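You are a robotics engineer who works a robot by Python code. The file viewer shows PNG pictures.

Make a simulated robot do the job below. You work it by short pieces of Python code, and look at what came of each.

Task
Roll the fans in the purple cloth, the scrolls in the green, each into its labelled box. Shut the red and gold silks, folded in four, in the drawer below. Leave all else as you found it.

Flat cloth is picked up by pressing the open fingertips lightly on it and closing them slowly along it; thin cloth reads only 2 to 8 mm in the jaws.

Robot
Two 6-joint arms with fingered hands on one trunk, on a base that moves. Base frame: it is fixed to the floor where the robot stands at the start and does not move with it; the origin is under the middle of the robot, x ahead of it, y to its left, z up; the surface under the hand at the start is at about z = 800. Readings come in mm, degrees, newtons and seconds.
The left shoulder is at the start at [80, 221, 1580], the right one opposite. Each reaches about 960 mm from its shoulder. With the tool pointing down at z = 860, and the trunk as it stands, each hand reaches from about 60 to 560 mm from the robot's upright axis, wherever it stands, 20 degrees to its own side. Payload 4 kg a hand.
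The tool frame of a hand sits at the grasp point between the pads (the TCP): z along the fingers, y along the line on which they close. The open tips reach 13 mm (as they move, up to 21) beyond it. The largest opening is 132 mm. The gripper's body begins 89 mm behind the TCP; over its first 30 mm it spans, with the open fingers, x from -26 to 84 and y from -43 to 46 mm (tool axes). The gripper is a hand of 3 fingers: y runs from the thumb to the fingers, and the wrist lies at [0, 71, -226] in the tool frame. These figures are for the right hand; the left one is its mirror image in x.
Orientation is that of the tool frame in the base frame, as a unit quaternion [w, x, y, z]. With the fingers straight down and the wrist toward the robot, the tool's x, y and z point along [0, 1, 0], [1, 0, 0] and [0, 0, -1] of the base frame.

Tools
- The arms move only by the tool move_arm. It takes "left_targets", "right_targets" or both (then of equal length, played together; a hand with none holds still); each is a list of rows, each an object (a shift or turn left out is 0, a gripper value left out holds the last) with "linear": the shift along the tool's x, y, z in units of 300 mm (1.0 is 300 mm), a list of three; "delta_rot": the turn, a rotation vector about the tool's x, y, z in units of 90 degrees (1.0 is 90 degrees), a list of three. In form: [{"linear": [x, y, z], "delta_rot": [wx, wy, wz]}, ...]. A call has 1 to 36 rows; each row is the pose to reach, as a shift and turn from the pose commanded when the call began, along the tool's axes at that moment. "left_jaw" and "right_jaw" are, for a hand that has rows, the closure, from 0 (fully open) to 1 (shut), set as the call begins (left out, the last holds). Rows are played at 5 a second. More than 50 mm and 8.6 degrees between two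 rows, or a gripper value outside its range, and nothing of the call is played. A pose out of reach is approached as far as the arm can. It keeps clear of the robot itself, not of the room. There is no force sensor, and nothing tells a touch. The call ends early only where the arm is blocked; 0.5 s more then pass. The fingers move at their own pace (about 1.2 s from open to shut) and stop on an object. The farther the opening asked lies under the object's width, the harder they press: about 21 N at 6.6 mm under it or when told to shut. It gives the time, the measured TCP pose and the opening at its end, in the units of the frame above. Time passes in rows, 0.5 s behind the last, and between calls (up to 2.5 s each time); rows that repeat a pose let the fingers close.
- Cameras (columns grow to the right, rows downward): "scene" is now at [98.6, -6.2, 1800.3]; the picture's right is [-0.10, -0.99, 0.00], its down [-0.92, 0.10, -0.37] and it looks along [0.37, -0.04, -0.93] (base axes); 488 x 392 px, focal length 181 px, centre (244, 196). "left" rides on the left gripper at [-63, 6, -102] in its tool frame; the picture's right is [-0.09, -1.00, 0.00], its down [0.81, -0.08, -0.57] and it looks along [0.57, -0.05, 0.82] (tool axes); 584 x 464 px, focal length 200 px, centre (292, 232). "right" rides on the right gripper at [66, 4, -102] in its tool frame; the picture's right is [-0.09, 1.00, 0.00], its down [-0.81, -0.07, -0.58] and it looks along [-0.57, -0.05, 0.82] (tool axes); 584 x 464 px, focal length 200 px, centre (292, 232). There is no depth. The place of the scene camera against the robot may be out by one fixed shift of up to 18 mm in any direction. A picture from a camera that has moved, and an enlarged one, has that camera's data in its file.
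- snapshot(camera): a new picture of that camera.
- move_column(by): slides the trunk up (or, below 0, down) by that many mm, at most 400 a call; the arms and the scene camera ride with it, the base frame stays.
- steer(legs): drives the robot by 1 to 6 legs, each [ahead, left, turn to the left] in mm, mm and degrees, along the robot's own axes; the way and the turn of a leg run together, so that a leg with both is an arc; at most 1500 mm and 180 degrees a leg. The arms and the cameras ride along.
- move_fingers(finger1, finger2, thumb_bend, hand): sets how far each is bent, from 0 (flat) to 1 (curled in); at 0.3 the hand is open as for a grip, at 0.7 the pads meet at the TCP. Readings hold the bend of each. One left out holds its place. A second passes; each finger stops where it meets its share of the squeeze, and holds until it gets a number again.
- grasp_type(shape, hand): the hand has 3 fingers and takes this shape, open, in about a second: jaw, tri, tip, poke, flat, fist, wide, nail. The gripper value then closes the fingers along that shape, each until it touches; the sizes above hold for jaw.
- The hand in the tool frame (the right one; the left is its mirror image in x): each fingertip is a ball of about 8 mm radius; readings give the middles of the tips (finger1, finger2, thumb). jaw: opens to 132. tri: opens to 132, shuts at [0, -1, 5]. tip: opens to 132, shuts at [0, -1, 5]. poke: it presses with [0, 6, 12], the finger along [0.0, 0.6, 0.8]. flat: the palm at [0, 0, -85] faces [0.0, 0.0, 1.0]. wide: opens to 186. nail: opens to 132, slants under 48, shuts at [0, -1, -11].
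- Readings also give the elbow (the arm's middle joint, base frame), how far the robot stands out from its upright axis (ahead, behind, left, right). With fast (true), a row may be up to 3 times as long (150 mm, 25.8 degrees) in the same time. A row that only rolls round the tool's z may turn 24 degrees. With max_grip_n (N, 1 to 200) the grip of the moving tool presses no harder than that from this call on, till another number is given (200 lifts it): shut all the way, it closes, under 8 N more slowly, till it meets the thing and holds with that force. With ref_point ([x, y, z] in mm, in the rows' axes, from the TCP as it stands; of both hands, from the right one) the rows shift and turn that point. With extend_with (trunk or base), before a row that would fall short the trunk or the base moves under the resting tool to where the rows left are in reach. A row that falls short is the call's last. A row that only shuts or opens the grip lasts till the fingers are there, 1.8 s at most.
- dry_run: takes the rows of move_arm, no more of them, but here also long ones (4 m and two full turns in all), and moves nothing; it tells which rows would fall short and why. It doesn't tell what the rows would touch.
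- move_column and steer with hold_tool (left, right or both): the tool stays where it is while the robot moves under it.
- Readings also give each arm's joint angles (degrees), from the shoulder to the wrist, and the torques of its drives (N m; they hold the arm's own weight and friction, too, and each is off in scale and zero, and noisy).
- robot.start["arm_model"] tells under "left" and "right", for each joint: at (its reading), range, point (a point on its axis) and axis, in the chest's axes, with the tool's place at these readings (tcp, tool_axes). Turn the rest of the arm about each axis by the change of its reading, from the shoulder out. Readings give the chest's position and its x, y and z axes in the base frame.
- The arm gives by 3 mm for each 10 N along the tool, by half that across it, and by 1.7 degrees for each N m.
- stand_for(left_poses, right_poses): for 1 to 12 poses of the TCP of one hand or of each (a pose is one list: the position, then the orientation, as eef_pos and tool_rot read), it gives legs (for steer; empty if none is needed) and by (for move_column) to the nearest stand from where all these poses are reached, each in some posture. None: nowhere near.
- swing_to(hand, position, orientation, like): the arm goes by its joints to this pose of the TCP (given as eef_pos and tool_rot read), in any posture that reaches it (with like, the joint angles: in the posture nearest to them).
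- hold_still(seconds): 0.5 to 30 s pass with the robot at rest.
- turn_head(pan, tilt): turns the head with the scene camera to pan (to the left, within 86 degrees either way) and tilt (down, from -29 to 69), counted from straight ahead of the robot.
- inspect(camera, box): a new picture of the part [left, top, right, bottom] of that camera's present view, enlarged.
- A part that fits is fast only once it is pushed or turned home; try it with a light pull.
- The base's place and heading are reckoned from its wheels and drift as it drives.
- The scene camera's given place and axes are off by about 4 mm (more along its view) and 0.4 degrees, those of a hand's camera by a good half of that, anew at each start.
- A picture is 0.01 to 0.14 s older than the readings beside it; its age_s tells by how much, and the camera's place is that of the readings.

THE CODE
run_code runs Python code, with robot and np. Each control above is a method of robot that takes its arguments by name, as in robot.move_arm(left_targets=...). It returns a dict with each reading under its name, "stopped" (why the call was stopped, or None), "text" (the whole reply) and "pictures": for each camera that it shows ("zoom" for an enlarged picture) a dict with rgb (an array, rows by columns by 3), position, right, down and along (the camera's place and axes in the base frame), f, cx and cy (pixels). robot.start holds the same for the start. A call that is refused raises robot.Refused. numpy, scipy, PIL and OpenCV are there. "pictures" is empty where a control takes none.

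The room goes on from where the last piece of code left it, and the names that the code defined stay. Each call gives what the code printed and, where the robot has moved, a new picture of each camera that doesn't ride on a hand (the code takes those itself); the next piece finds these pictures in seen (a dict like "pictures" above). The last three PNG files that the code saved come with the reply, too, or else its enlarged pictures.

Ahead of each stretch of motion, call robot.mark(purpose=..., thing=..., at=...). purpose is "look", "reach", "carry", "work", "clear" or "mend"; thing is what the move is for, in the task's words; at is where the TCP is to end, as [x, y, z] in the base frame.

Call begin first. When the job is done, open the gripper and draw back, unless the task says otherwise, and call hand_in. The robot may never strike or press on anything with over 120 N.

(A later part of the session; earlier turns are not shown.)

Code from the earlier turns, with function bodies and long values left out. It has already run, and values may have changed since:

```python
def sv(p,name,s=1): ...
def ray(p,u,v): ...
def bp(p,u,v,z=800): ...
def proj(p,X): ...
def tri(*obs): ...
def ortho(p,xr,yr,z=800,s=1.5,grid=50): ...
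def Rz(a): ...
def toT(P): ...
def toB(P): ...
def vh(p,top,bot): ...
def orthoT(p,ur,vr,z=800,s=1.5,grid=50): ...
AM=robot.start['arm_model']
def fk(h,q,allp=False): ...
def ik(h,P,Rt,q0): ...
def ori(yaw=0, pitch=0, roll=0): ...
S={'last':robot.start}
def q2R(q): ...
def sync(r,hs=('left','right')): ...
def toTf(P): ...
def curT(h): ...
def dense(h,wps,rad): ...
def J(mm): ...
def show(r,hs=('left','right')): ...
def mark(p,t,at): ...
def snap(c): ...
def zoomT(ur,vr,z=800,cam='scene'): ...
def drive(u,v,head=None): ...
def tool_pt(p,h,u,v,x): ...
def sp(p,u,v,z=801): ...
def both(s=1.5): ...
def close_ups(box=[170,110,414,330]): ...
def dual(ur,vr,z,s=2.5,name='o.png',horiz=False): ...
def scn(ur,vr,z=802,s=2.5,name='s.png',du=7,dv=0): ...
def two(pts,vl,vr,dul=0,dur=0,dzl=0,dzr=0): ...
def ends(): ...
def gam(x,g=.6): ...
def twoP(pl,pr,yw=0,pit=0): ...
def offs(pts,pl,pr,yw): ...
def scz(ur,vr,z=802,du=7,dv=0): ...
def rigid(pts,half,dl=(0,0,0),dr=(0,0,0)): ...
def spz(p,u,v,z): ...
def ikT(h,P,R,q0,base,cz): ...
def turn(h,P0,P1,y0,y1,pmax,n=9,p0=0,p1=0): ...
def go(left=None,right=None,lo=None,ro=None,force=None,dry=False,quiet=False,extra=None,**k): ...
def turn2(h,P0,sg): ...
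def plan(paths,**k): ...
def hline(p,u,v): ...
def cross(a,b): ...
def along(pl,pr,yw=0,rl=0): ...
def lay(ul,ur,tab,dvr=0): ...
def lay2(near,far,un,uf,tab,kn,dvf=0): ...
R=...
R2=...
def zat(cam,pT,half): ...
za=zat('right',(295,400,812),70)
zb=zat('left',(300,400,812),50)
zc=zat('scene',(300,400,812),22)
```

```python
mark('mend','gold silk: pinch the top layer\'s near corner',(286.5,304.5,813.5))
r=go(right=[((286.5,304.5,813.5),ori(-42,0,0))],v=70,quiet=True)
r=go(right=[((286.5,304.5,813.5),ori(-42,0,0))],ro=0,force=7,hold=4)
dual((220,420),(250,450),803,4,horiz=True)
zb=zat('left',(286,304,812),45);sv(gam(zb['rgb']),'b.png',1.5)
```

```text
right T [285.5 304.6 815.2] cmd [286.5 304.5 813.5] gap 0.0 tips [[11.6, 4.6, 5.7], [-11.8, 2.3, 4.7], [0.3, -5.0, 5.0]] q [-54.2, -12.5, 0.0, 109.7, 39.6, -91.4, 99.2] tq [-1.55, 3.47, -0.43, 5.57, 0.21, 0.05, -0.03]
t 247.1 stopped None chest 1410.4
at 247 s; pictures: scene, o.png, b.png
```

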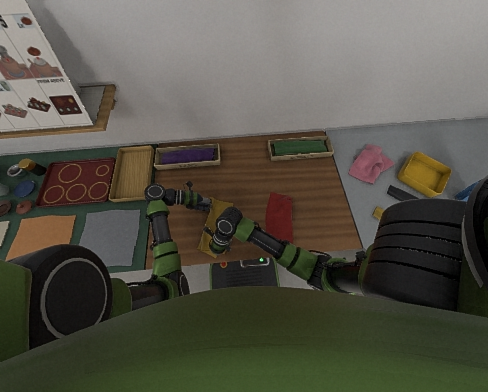

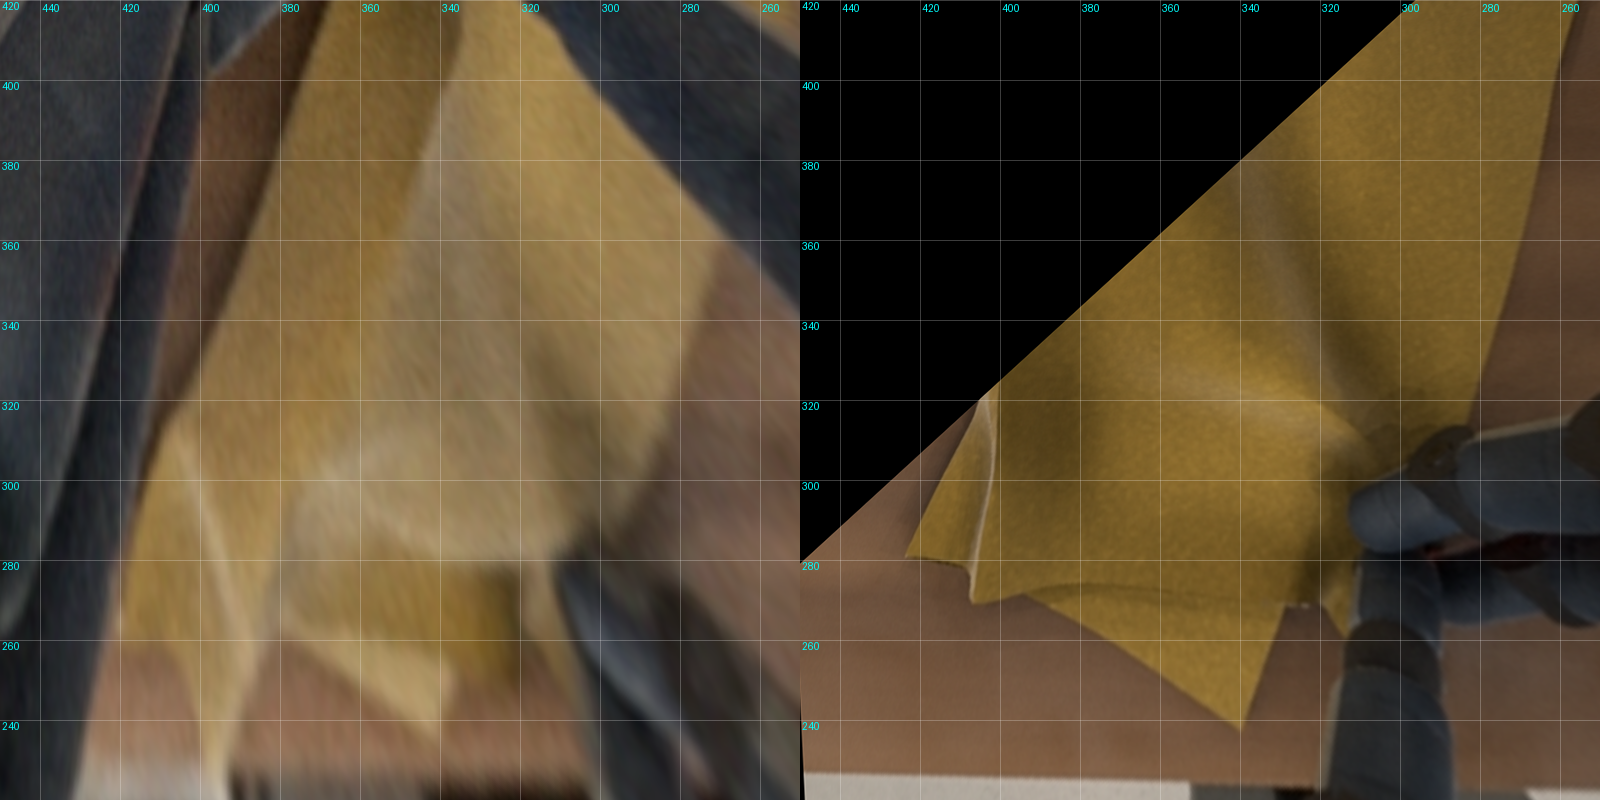

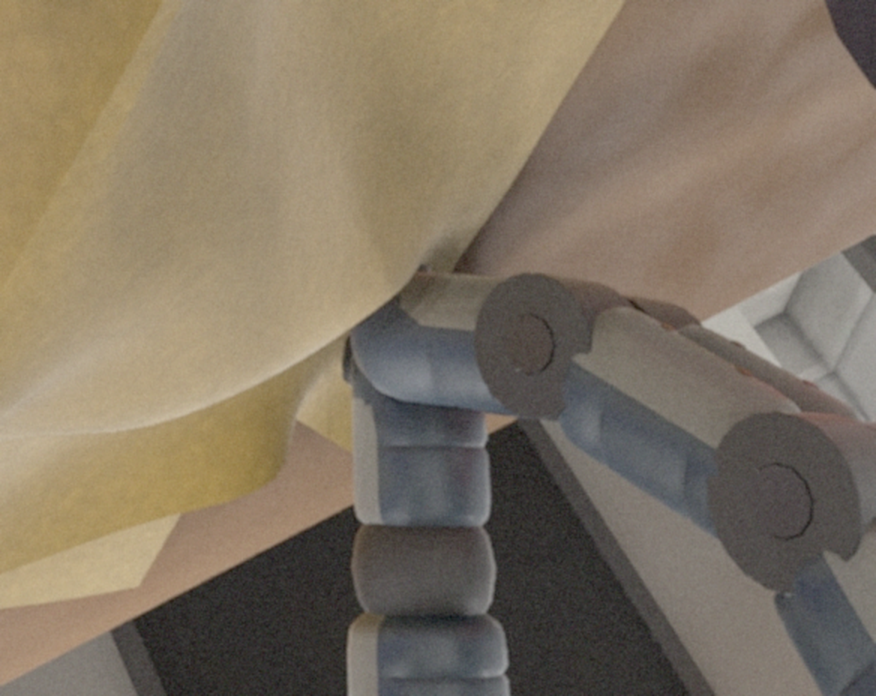

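```python
r=go(right=[((287,310,836),ori(-42,0,0))],v=70)
dual((220,420),(250,450),803,4,horiz=True)
zb=zat('left',(286,308,825),45);sv(gam(zb['rgb']),'b.png',1.5)
```

```text
right T [286.  309.7 835.3] cmd [287. 310. 836.] gap 0.0 tips [[11.6, 4.6, 5.7], [-12.2, 3.9, 5.2], [0.3, -5.0, 5.0]] q [-54.7, -11.7, 0.0, 112.3, 39.6, -93.9, 101.8] tq [-2.01, 5.96, -0.51, 6.9, 0.49, 0.02, 0.0]
t 248.3 stopped None chest 1410.4
at 250 s; pictures: scene, o.png, b.png
```

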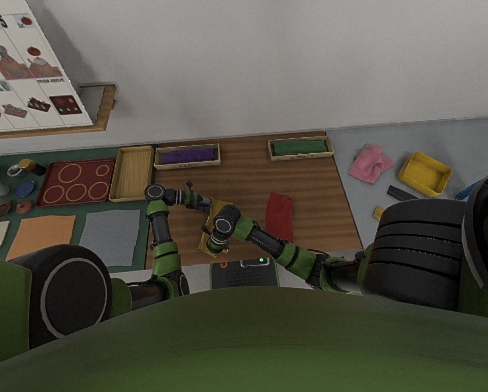

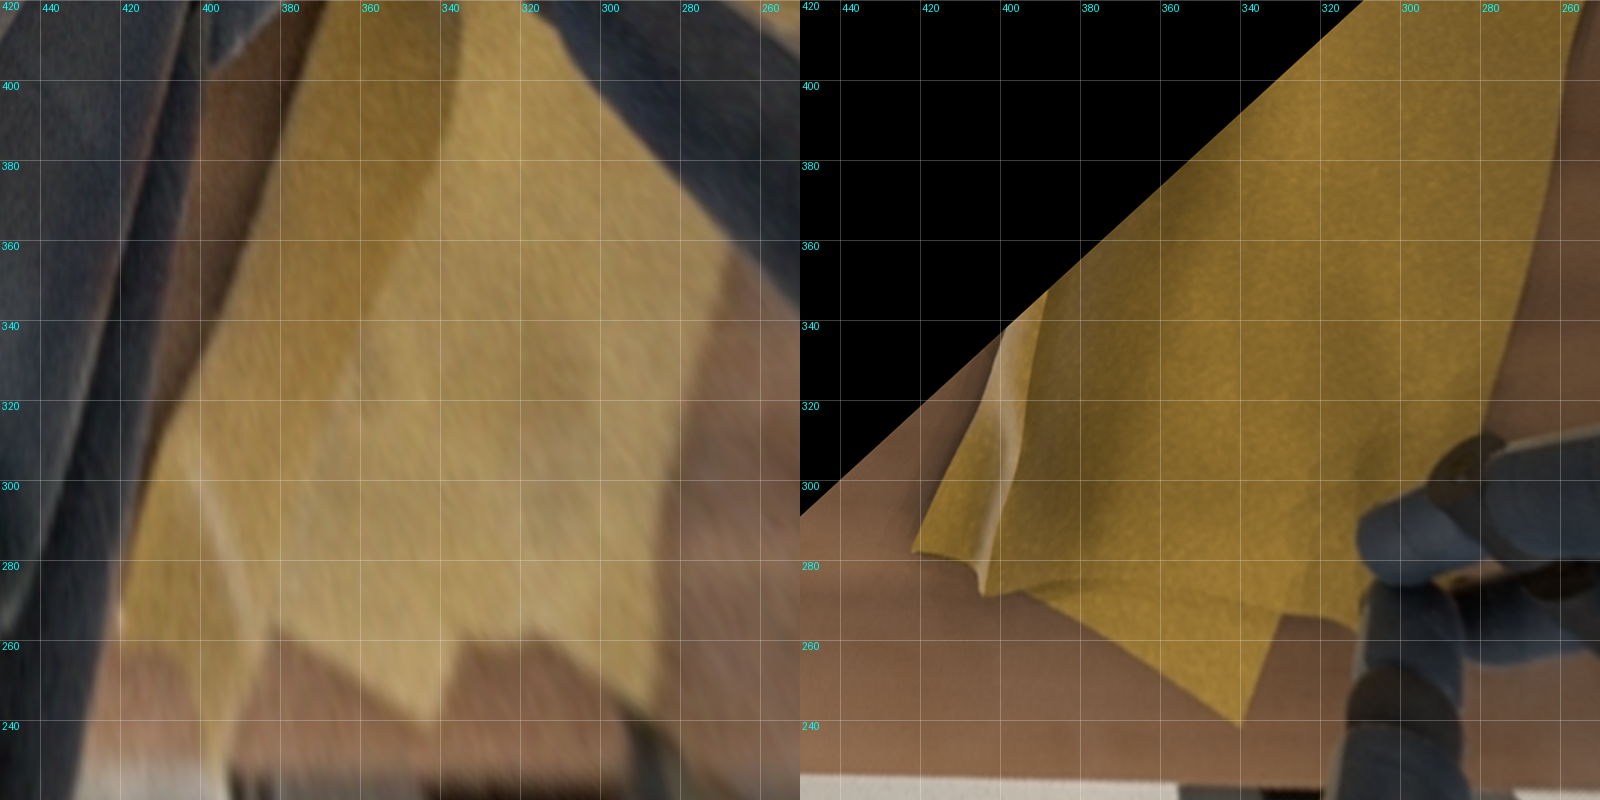

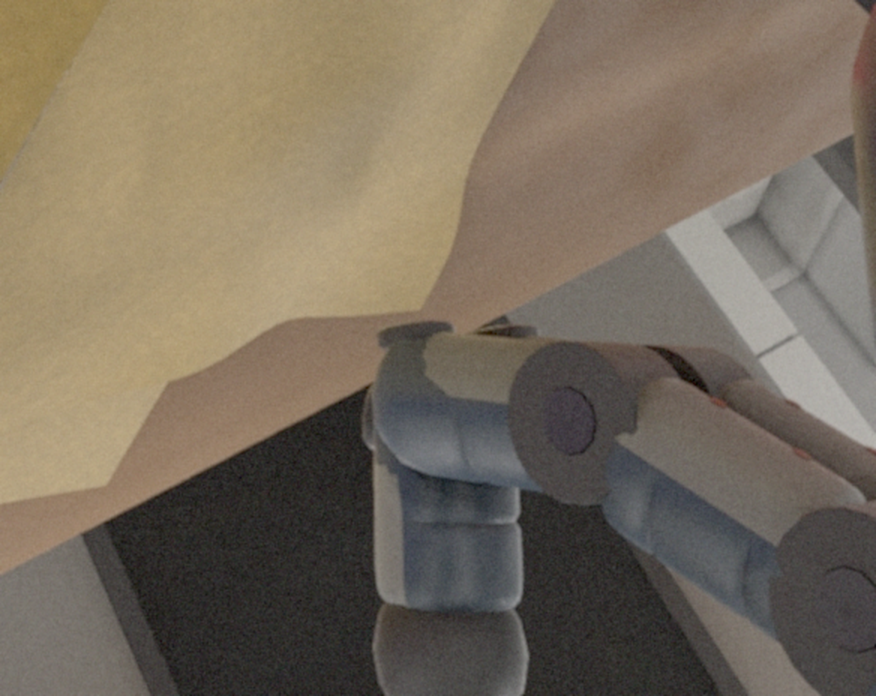

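```python
za=zat('right',(300,400,812),90);zb=zat('left',(300,400,812),60)
sv(gam(za['rgb']),'a.png',1.5);sv(gam(zb['rgb']),'b.png',1.5)
print(toT(za['position']),toT(zb['position']))
```

```text
[332.1 355.1 936.1] [537.1 416.  912.9]
at 253 s; pictures: a.png, b.png
```

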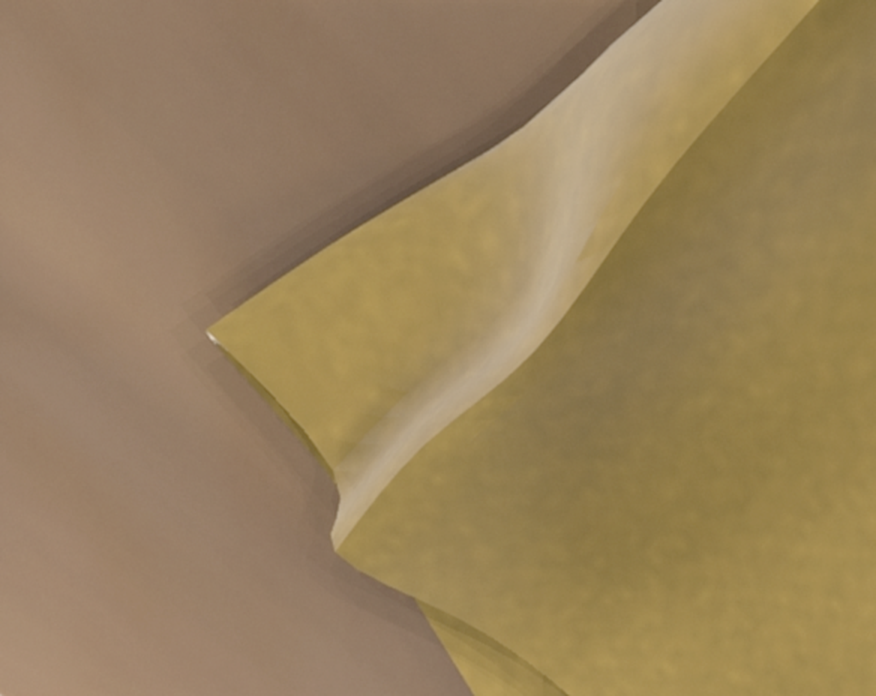

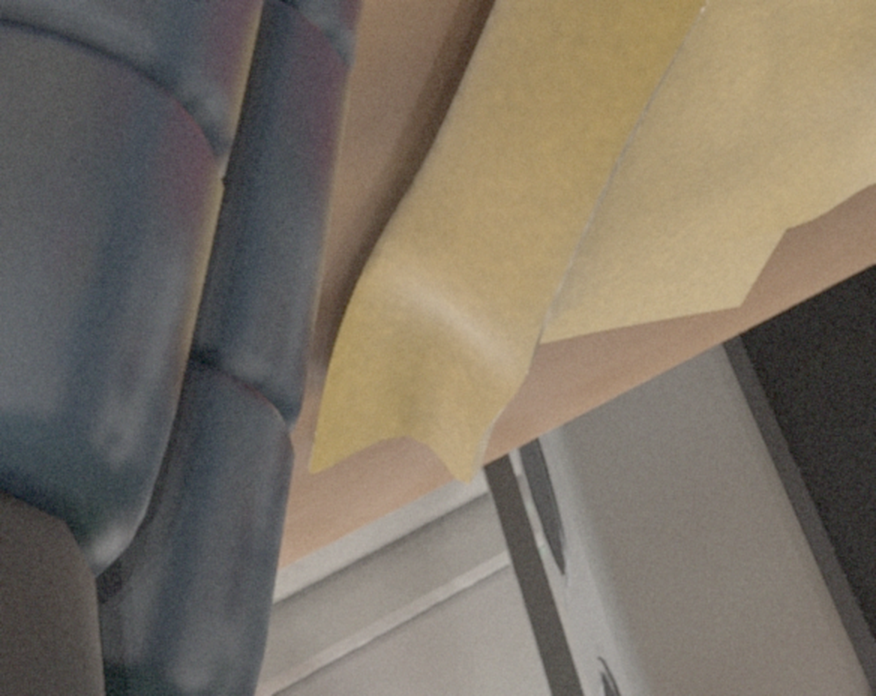

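```python
for nm,a_,b_ in (('outer',(207,333),(312,473)),('peak',(336,551),(470,483)),('kink',(535,352),(530,372)),('outerkink',(510,137),(368,262))):
    X,e=tri((za,a_[0]/1.5,a_[1]/1.5),(zb,b_[0]/1.5,b_[1]/1.5));print(nm,toT(X),e)
L=[((472,366,850),ori(89,0,-12)),((380,385,865),ori(84,0,-5)),((298,396,845),ori(80,0,0)),((298,396,820),ori(80,0,0))]
R=[((270,315,848),ori(-60,0,15)),((245,335,848),ori(-85,0,30)),((240,346,835),ori(-90,0,35)),((240,346,816),ori(-90,0,35))]
r=go(left=L,right=R,dry=True,v=150)
L2=L+[((295,450,822),ori(76,0,0))];R2=R+[R[-1]]
r=go(left=L2,right=R2,dry=True,v=150)
```

```text
outer [285.3 419.1 812.5] [1.4, 1.4]
peak [279.3 398.6 821.9] [1.3, 1.3]
kink [308.7 389.8 823.5] [0.4, 0.4]
outerkink [318.1 406.1 803.6] [0.9, 0.9]
13 rows every row is in reach
left fingertips at the last pose, as now bent (base frame): [[411.0, 296.0, 814.0], [389.0, 306.0, 814.0], [395.0, 290.0, 815.0]]
right fingertips at the last pose, as now bent (base frame): [[339.0, 261.0, 809.0], [316.0, 267.0, 809.0], [329.0, 271.0, 815.0]]
14 rows left hand would fall short: row 13, 14 (row 13: the arm would meet the robot's body; short by 25.0 mm and 2.0 degrees; the last pose is in reach with the trunk moved by -650.0 mm; with extend_with the robot looks for a place from which the rows are in reach)
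left fingertips at the last pose, as now bent (base frame): [[423.0, 347.0, 816.0], [402.0, 359.0, 816.0], [406.0, 343.0, 817.0]]
right fingertips at the last pose, as now bent (base frame): [[339.0, 261.0, 809.0], [316.0, 267.0, 809.0], [329.0, 271.0, 815.0]]
at 255 s; pictures: scene
```

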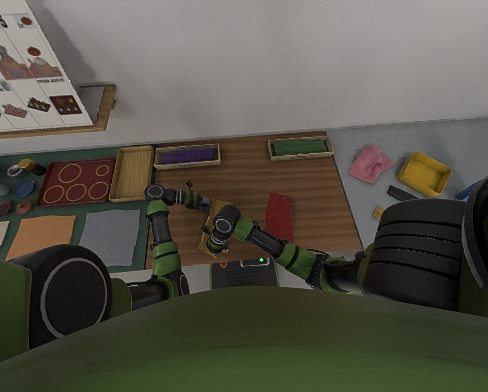

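```python
for h in('left','right'): print(h,AM[h]['range'])
ql=S['last']['left_joint angles'];qr=S['last']['right_joint angles']
for base in ((-20,234),(-60,234),(-100,234),(-140,234),(-140,170)):
    print(base)
    for P,o in (((295,394,820),ori(76,0,0)),((295,450,822),ori(72,0,-10))):
        print('  L',ikT('left',P,o,ql,base,1410))
    for P,o in (((240,346,816),ori(-90,0,35)),((250,343,816),ori(-90,0,20))):
        print('  R',ikT('right',P,o,qr,base,1410))
```

```text
left [[-107.0, 107.0], [-66.0, 124.0], [0.0, 0.0], [2.0, 147.0], [-164.0, 164.0], [-115.0, 115.0], [-172.0, 172.0]]
right [[-107.0, 107.0], [-66.0, 124.0], [0.0, 0.0], [2.0, 147.0], [-164.0, 164.0], [-115.0, 115.0], [-172.0, 172.0]]
(-20, 234)
  L (array([   2.,  -20.,    0.,  116.,   40., -105.,   82.]), 0.0)
  L (array([  18.,  -18.,    0.,  112.,   45., -115.,   65.]), 21.2)
  R (array([-39., -21.,   0., 103.,  77., -51.,  92.]), 0.0)
  R (array([-44., -17.,   0., 107.,  51., -53., 116.]), 0.0)
(-60, 234)
  L (array([   2.,  -13.,    0.,  111.,   40., -106.,   83.]), 0.0)
  L (array([  17.,  -12.,    0.,  106.,   46., -115.,   68.]), 17.2)
  R (array([-33., -16.,   0.,  99.,  77., -56.,  92.]), 0.0)
  R (array([-39., -13.,   0., 103.,  53., -58., 113.]), 0.0)
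(-100, 234)
  L (array([   1.,   -7.,    0.,  105.,   40., -106.,   84.]), 0.0)
  L (array([  16.,   -5.,    0.,  101.,   47., -115.,   69.]), 12.2)
  R (array([-29., -11.,   0.,  95.,  76., -60.,  91.]), 0.0)
  R (array([-34.,  -8.,   0.,  99.,  54., -61., 110.]), 0.0)
(-140, 234)
  L (array([   1.,   -1.,    0.,   99.,   40., -106.,   84.]), 0.0)
  L (array([  14.,    1.,    0.,   94.,   47., -115.,   70.]), 5.8)
  R (array([-26.,  -6.,   0.,  90.,  76., -64.,  91.]), 0.0)
  R (array([-31.,  -3.,   0.,  94.,  56., -64., 108.]), 0.0)
(-140, 170)
  L (array([  11.,   -0.,    0.,   98.,   39., -112.,   76.]), 0.0)
  L (array([  22.,    3.,    0.,   90.,   44., -115.,   63.]), 32.5)
  R (array([-35.,  -1.,   0.,  85.,  76., -55.,  93.]), 0.0)
  R (array([-39.,   3.,   0.,  87.,  53., -58., 112.]), 0.0)
at 255 s; pictures: none, as the robot has not moved
```

```python
mark('mend','gold silk: room for the left arm at the near end of the fold',(475,364,825))
r=robot.steer(legs=[[-140,0,0]],hold_tool='both');S['last']=r;sync(r);show(r)
print(r['robot x, y, heading'],toT([*r['robot x, y, heading'][:2],0]))
L=[((475,368,830),ori(89,0,-15)),((468,372,856),ori(88,0,-5)),((380,388,866),ori(82,0,0)),((300,394,850),ori(74,0,0))]
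R=[((280,312,846),ori(-50,0,5)),((262,320,850),ori(-70,0,20)),((246,334,848),ori(-88,0,32)),((240,344,838),ori(-90,0,35))]
r=go(left=L,right=R,dry=True,v=150)
L2=L+[((298,393,820),ori(74,0,0)),((295,450,822),ori(74,0,4))];R2=R+[((240,346,816),ori(-90,0,35))]*2
r=go(left=L2,right=R2,dry=True,v=150)
```

```text
left T [477.6 363.5 824.7] cmd [477.6 363.5 824.7] gap 0.0 tips [[-11.9, 5.1, 5.6], [13.0, 5.2, 6.3], [-0.1, -6.3, 5.1]] q [9.8, 12.7, 0.0, 73.5, 67.1, -97.5, 82.4] tq [-0.01, 12.51, 0.37, 6.89, 0.98, -0.2, 0.04]
right T [287.9 309.6 835.8] cmd [287.9 309.6 835.8] gap 0.0 tips [[11.6, 4.8, 5.3], [-11.2, 3.8, 4.3], [-0.3, -5.3, 3.9]] q [-38.3, 3.1, 0.0, 97.3, 40.6, -104.1, 89.2] tq [-1.61, 9.95, -0.34, 7.12, 0.41, -0.09, 0.01]
t 259.1 stopped None chest 1410.5
[9.4, 242.2, -17.0] [-59.4 235.    0. ]
13 rows every row is in reach
left fingertips at the last pose, as now bent (base frame): [[411.0, 291.0, 844.0], [391.0, 304.0, 844.0], [395.0, 288.0, 845.0]]
right fingertips at the last pose, as now bent (base frame): [[339.0, 259.0, 832.0], [316.0, 265.0, 832.0], [329.0, 268.0, 838.0]]
16 rows every row is in reach
left fingertips at the last pose, as now bent (base frame): [[422.0, 347.0, 816.0], [402.0, 360.0, 817.0], [406.0, 343.0, 817.0]]
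right fingertips at the last pose, as now bent (base frame): [[339.0, 261.0, 810.0], [316.0, 267.0, 810.0], [330.0, 270.0, 816.0]]
at 260 s; pictures: scene
```

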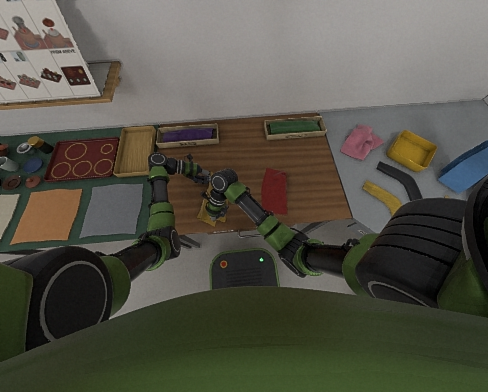

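```python
mark('mend','gold silk: let go of the far end, hands to the near end',(468,372,856))
L=[((477,366,829),ori(89,0,-16)),((470,372,858),ori(88,0,-4))]
R=[((280,312,846),ori(-50,0,5)),((262,320,850),ori(-70,0,20))]
r=go(left=L,right=R,lo=28,force=200,v=70)
both(1.6)
```

```text
left T [469.5 371.6 858.6] cmd [470. 372. 858.] gap 28.6 tips [[-12.7, 22.8, 4.4], [12.4, 22.3, 5.4], [0.8, -22.9, 4.6]] q [0.5, 10.2, 0.0, 91.4, 44.8, -99.5, 96.6] tq [0.52, 13.18, 0.07, 6.57, 0.72, -0.09, -0.1]
right T [261.6 320.1 850.5] cmd [262. 320. 850.] gap 0.0 tips [[11.4, 3.0, 5.7], [-12.1, 2.8, 4.3], [0.3, -2.8, 3.3]] q [-32.3, -10.9, 0.0, 108.0, 56.9, -79.2, 97.1] tq [-1.5, 5.75, -0.49, 7.33, 0.73, 0.23, -0.09]
t 261.6 stopped None chest 1410.4
at 262 s; pictures: scene, l.png, r.png
```

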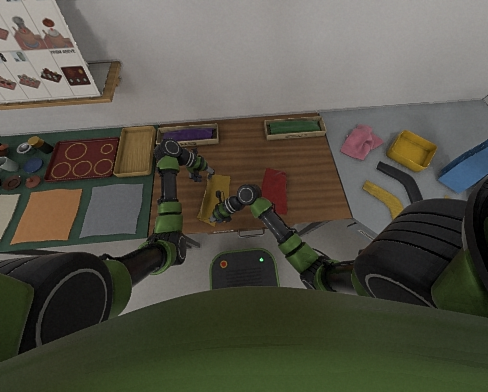

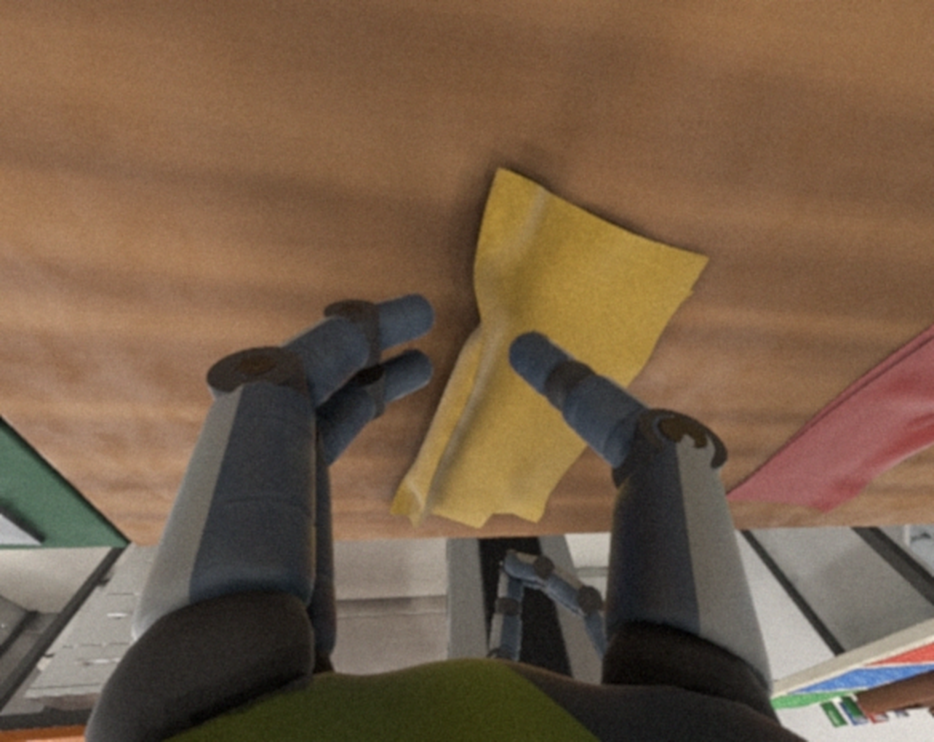

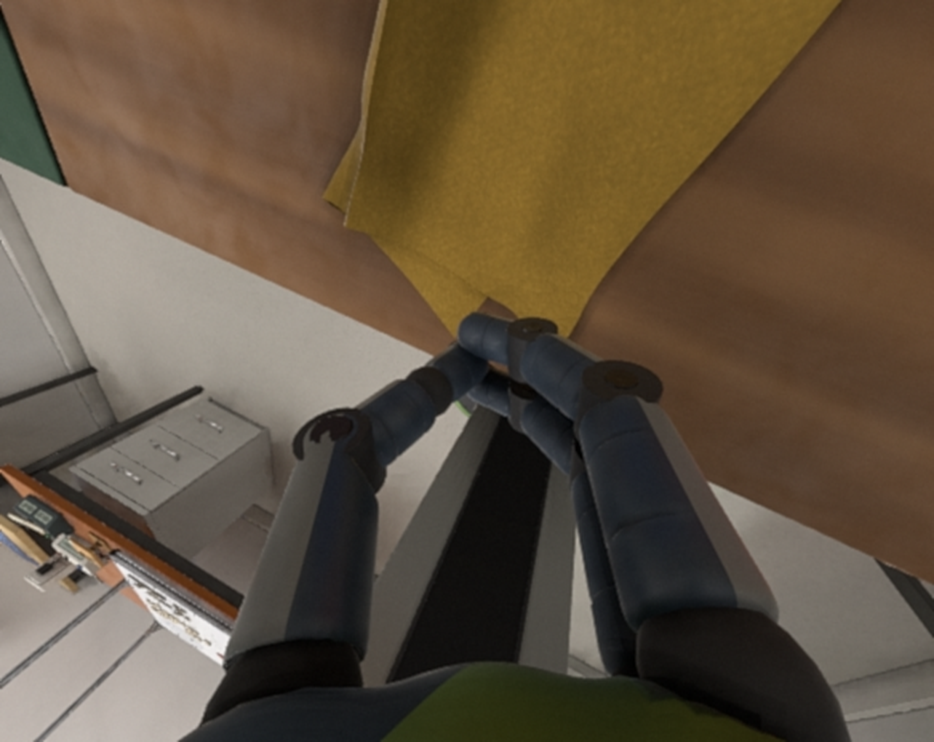

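```python
mark('mend','gold silk: left to the ridge, right to the exposed corner',(300,394,850))
L=[((380,388,866),ori(82,0,0)),((300,394,850),ori(74,0,0))]
R=[((246,334,848),ori(-88,0,32)),((240,344,838),ori(-90,0,35))]
r=go(left=L,right=R,ro=8,v=170)
dual((210,400),(270,460),803,4,horiz=True)
scn((200,560),(220,460),803,2.5)
```

```text
left T [299.3 393.7 850.3] cmd [300. 394. 850.] gap 28.6 tips [[-12.7, 22.8, 4.4], [12.4, 22.3, 5.4], [0.8, -22.9, 4.6]] q [1.4, -13.0, 0.0, 116.0, 41.2, -110.6, 85.6] tq [-0.27, 4.31, 0.41, 7.46, 0.54, -0.21, 0.01]
right T [239.4 343.6 837.9] cmd [240. 344. 838.] gap 7.5 tips [[12.0, 11.5, 5.2], [-11.6, 12.0, 5.3], [0.0, -12.5, 4.4]] q [-33.2, -17.9, 0.0, 104.2, 74.6, -57.6, 95.2] tq [-1.8, 4.31, -0.3, 7.07, 0.8, 0.07, -0.1]
t 264.4 stopped None chest 1410.4
at 264 s; pictures: scene, o.png, s.png
```

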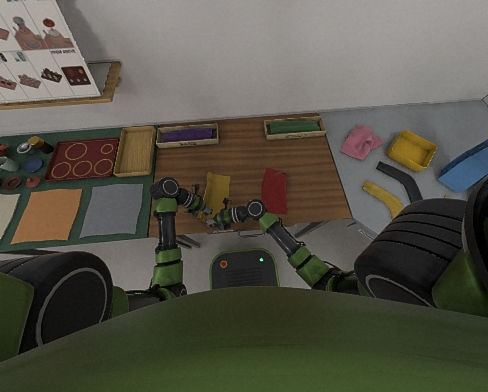

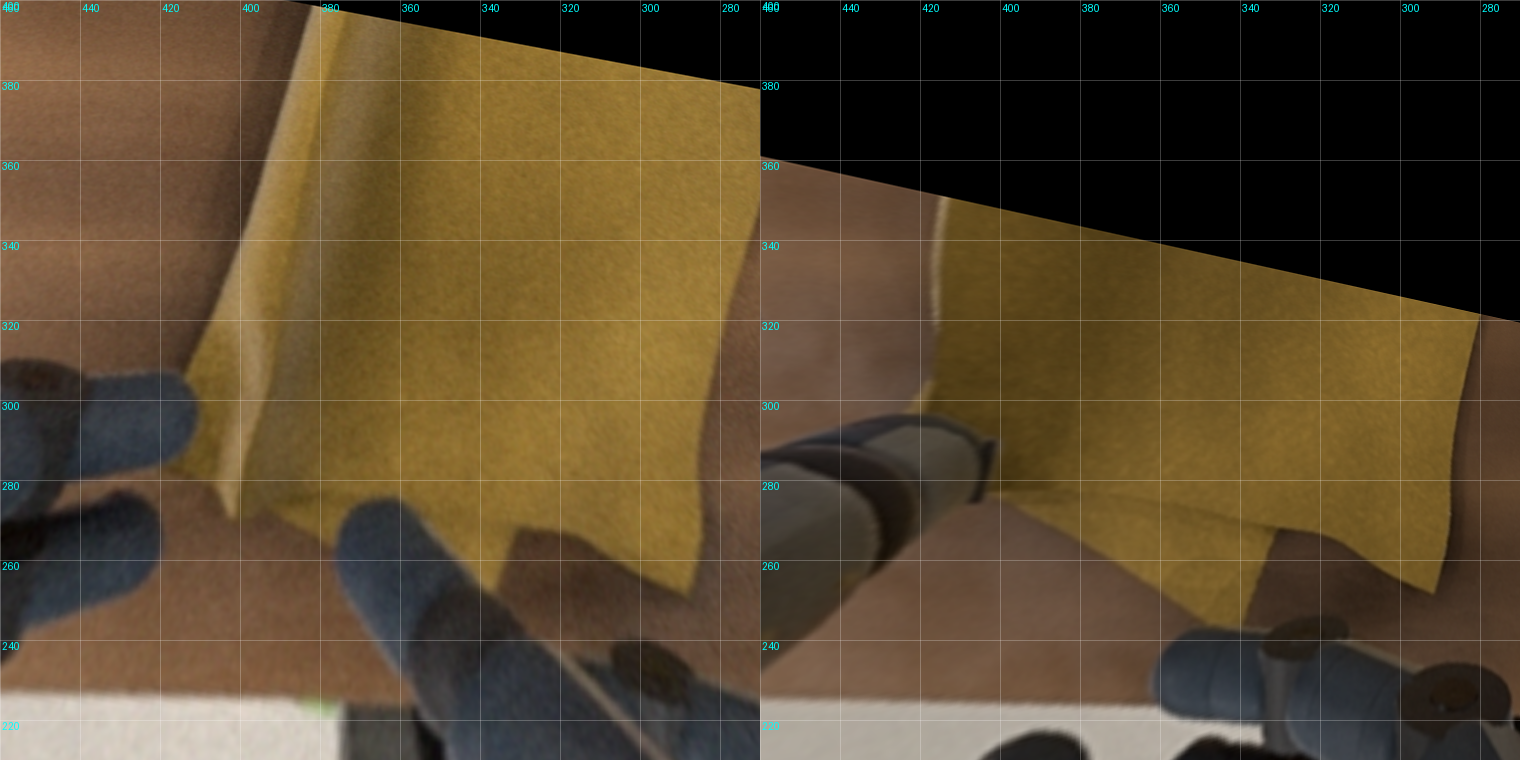

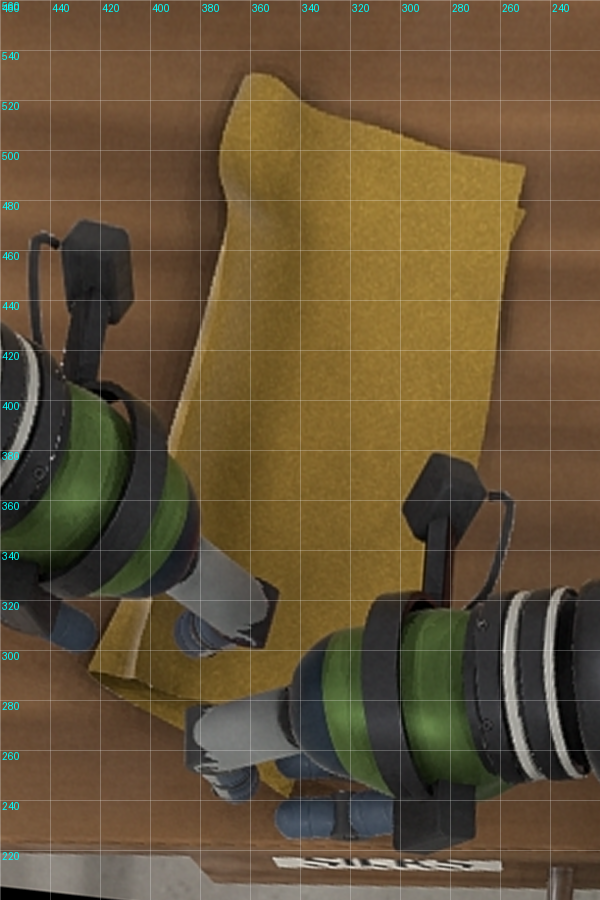

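```python
L=[((300,399,840),ori(74,0,0)),((300,399,820),ori(74,0,0))]
R=[((242.5,354,830),ori(-90,0,26)),((242.5,355,817.7),ori(-90,0,25))]
r=go(left=L,right=R,dry=True,v=60)
if 'fall short' not in r['text']:
    mark('mend','gold silk: pin the under corner, pinch the ridge',(300,399,820))
    r=go(left=L,right=R,lo=42,v=60)
    r=go(left=[L[-1]],lo=0,force=7,hold=6)
    dual((210,400),(270,460),803,4,horiz=True)
```

```text
4 rows every row is in reach
left fingertips at the last pose, as now bent (base frame): [[422.0, 311.0, 815.0], [401.0, 323.0, 815.0], [387.0, 279.0, 816.0]]
right fingertips at the last pose, as now bent (base frame): [[342.0, 260.0, 808.0], [319.0, 267.0, 808.0], [337.0, 285.0, 820.0]]
left T [299.5 399.1 820.6] cmd [300. 399. 820.] gap 41.8 tips [[-12.3, 28.8, 4.8], [11.3, 29.5, 5.6], [0.4, -29.9, 4.0]] q [2.4, -13.3, 0.0, 111.2, 40.0, -107.6, 81.6] tq [0.12, 4.55, 0.27, 6.59, 0.6, -0.08, -0.08]
right T [242.5 354.6 818.1] cmd [242.5 355.  817.7] gap 7.7 tips [[12.0, 11.5, 5.2], [-11.6, 12.0, 5.3], [0.0, -12.5, 4.4]] q [-39.3, -14.3, 0.0, 103.1, 60.3, -54.8, 107.2] tq [-2.13, 5.14, -0.47, 6.76, 0.58, 0.24, -0.07]
t 265.6 stopped None chest 1410.4
left T [299.5 399.  821. ] cmd [300. 399. 820.] gap 0.0 tips [[-11.6, 5.6, 7.2], [12.0, 3.7, 5.9], [0.1, -5.3, 5.1]] q [2.4, -13.3, 0.0, 111.3, 40.0, -107.6, 81.6] tq [0.01, 3.73, 0.35, 6.51, 0.62, -0.1, -0.06]
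t 268.4 stopped None chest 1410.4
at 268 s; pictures: scene, o.png
```

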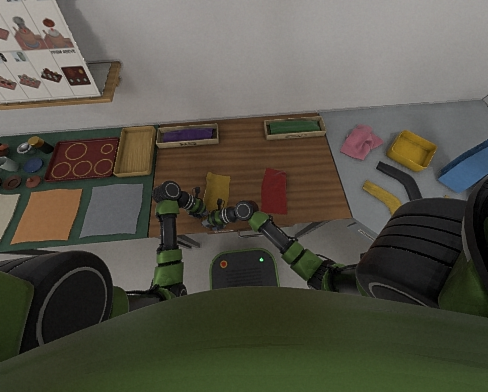

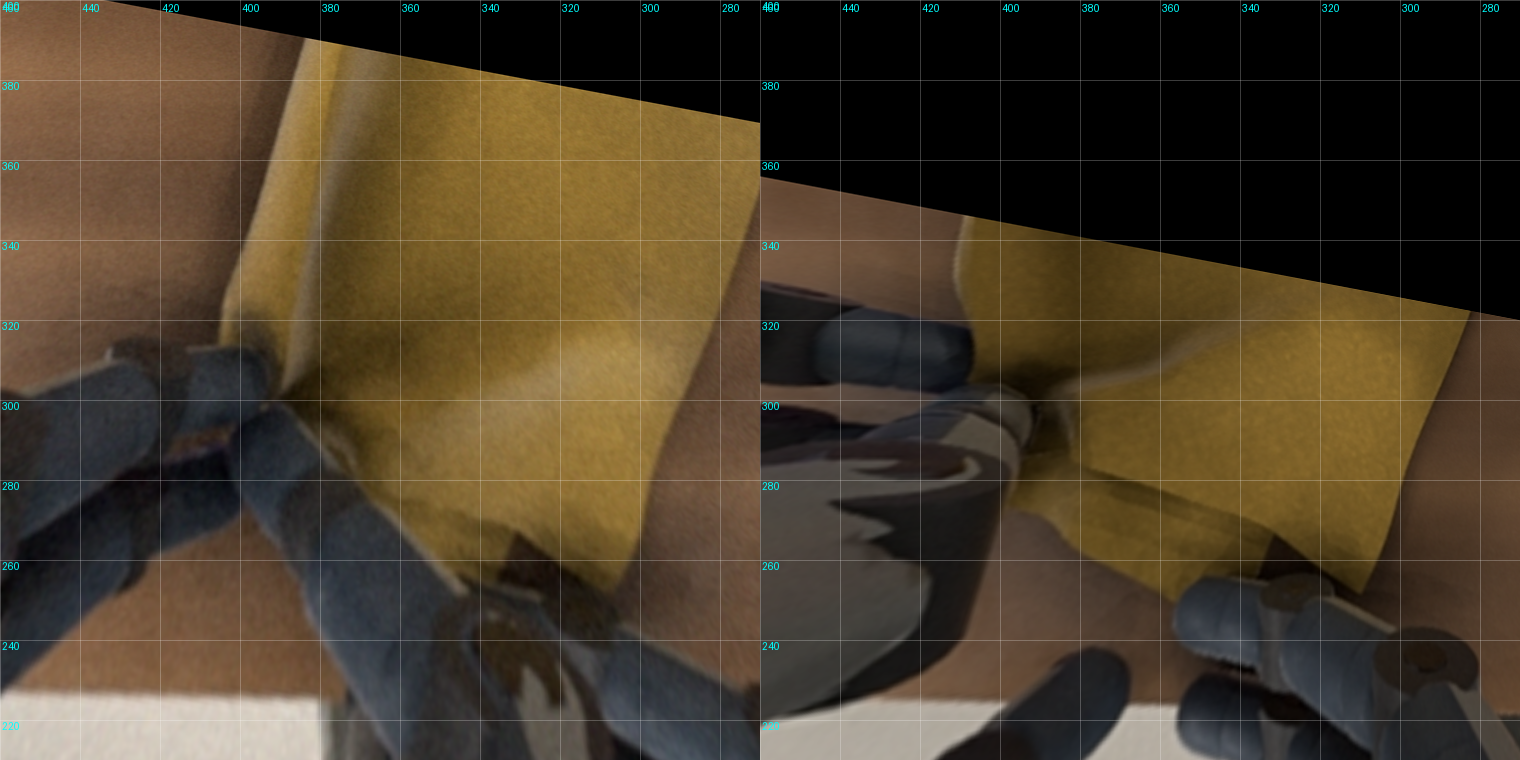

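```python
za=zat('right',(275,375,812),90);zb=zat('left',(300,398,815),60)
sv(gam(za['rgb']),'a.png',1.5);sv(gam(zb['rgb']),'b.png',1.5)
```

```text
at 268 s; pictures: a.png, b.png
```

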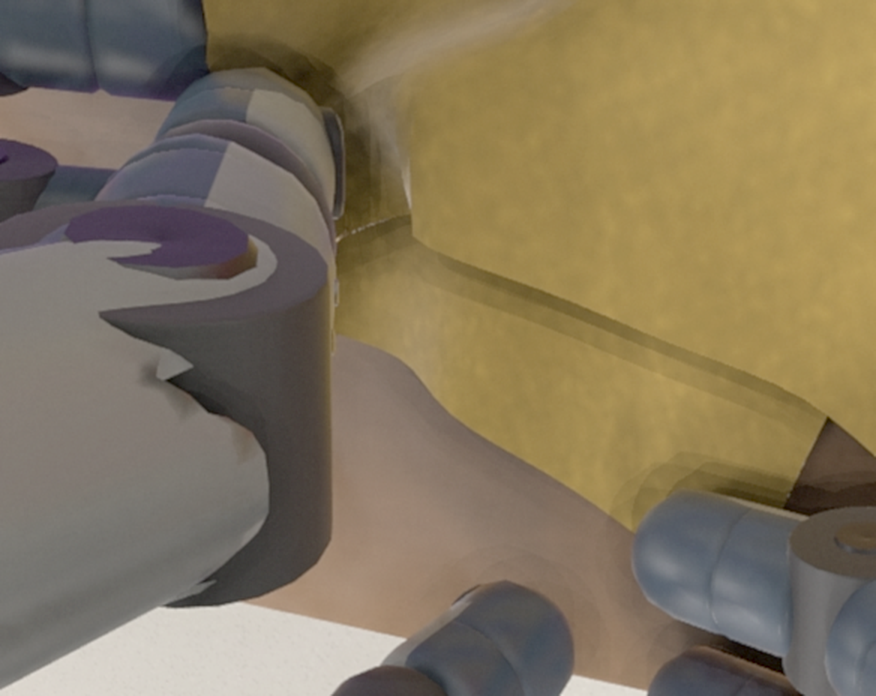

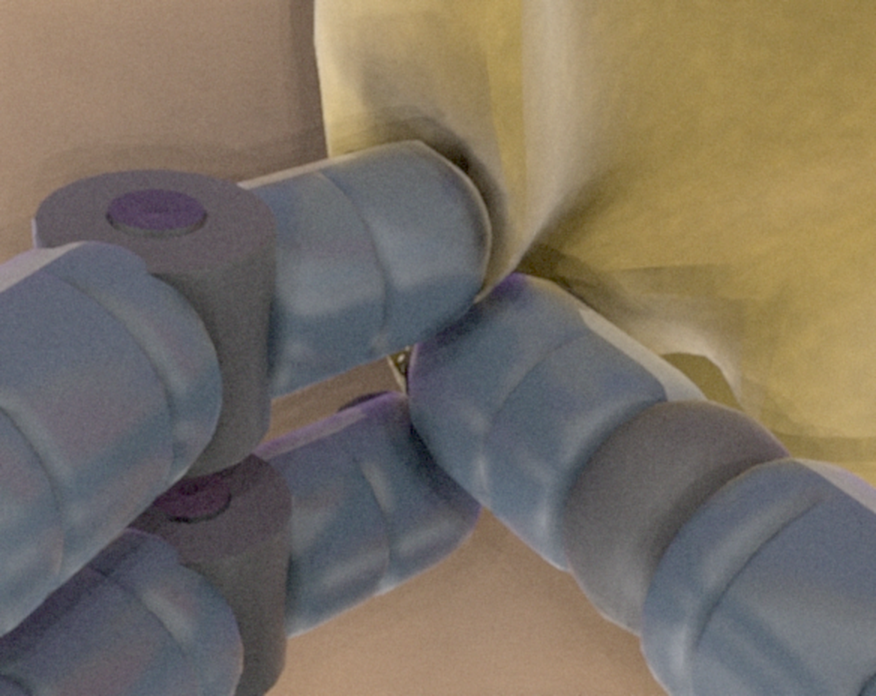

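```python
mark('mend','gold silk: draw the top layer into match',(300,429,820))
L=[((300,400,820),ori(74,0,0)),((300,429,820),ori(74,0,2))]
R=[((242.5,355,816.2),ori(-90,0,25)),((242.5,355,816.2),ori(-90,0,25))]
r=go(right=R[:1],v=30,quiet=True)
r=go(left=L[1:],v=45)
dual((210,400),(270,460),803,4,horiz=True)
scn((200,560),(220,480),803,2.5)
```

```text
left T [299.2 428.2 820.2] cmd [300. 429. 820.] gap 0.0 tips [[-11.6, 5.6, 7.2], [12.4, 3.3, 6.0], [0.1, -5.3, 5.1]] q [6.5, -13.1, 0.0, 111.4, 37.4, -110.4, 77.9] tq [-0.1, 4.99, 0.25, 6.84, 0.23, -0.22, -0.02]
t 270.0 stopped None chest 1410.4
at 270 s; pictures: scene, o.png, s.png
```

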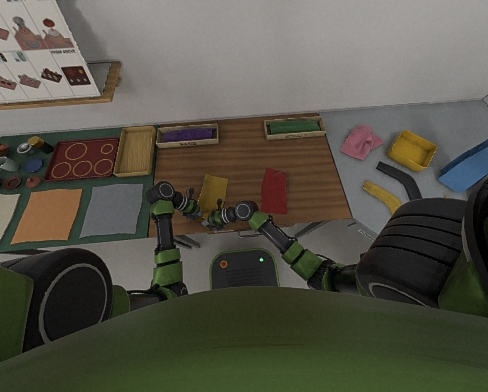

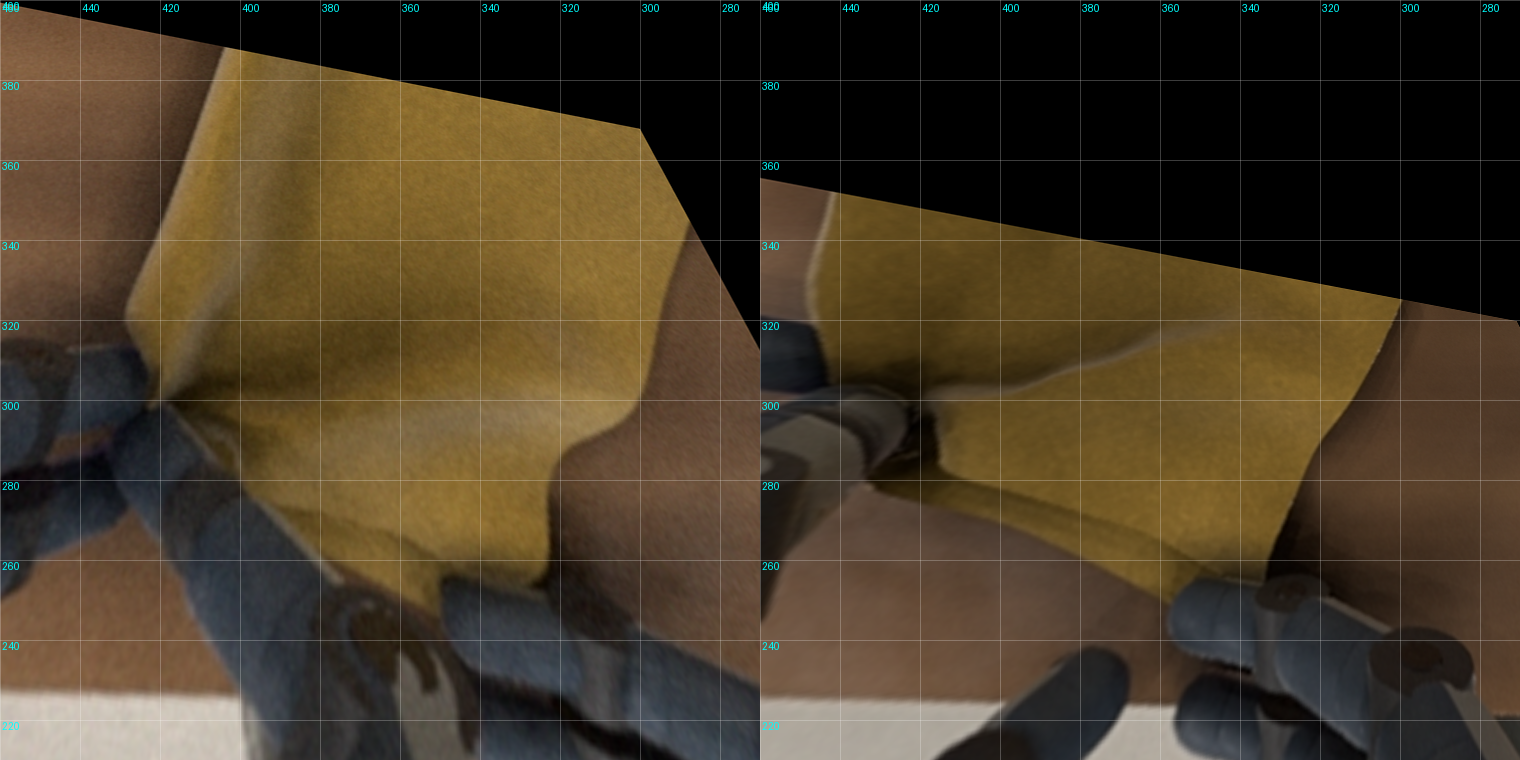

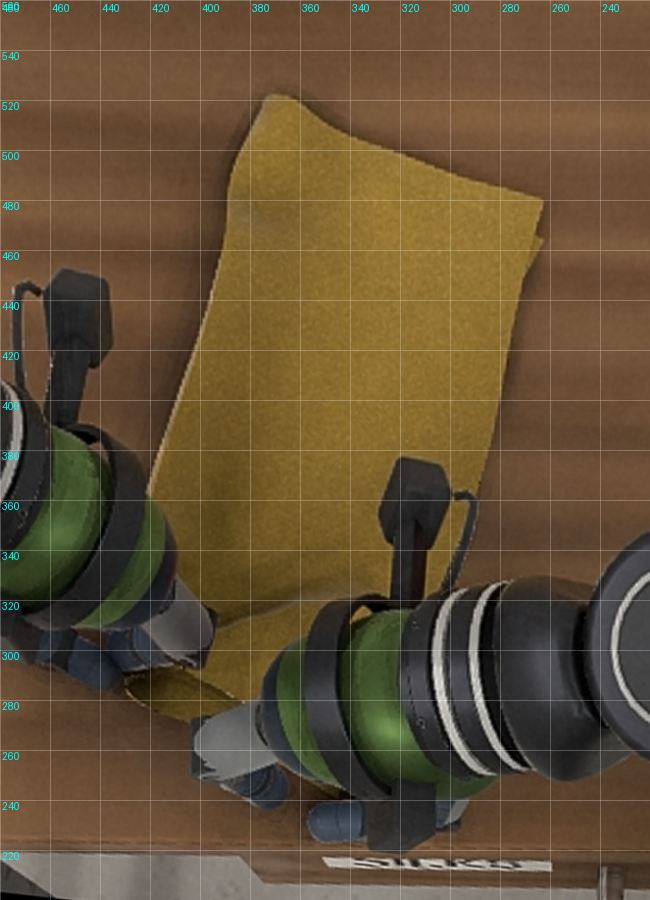

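```python
mark('clear','gold silk: let go after the first fold',(305,445,870))
r=go(left=[((300,434,821),ori(74,0,2))],v=40,quiet=True)
L=[((300,437,824),ori(74,0,2)),((302,442,850),ori(74,0,2)),((310,445,875),ori(74,0,2))]
R=[((242.5,355,816.2),ori(-90,0,25)),((242.5,355,817),ori(-90,0,25)),((236,345,862),ori(-90,0,22))]
r=go(left=L,right=R,lo=26,force=200,v=60,rad=3)
dual((210,400),(270,470),803,4,horiz=True)
scn((200,560),(220,480),803,2.5)
```

```text
left T [301.7 440.6 846.9] cmd [310. 445. 875.] gap 26.4 tips [[-12.3, 22.0, 5.5], [11.9, 21.6, 5.6], [0.1, -22.3, 4.9]] q [8.7, -12.2, 0.0, 115.2, 38.2, -115.4, 79.1] tq [-0.02, 5.01, 0.06, 6.5, 0.5, -0.11, -0.02]
right T [241.3 353.4 824.6] cmd [236. 345. 862.] gap 7.7 tips [[11.6, 13.4, 6.1], [-11.6, 12.0, 5.3], [0.0, -12.5, 4.4]] q [-39.6, -14.7, 0.0, 104.7, 58.7, -55.2, 108.7] tq [-1.9, 4.53, -0.34, 7.62, 0.48, 0.28, 0.02]
t 272.4 stopped None chest 1410.4
at 273 s; pictures: scene, o.png, s.png
```

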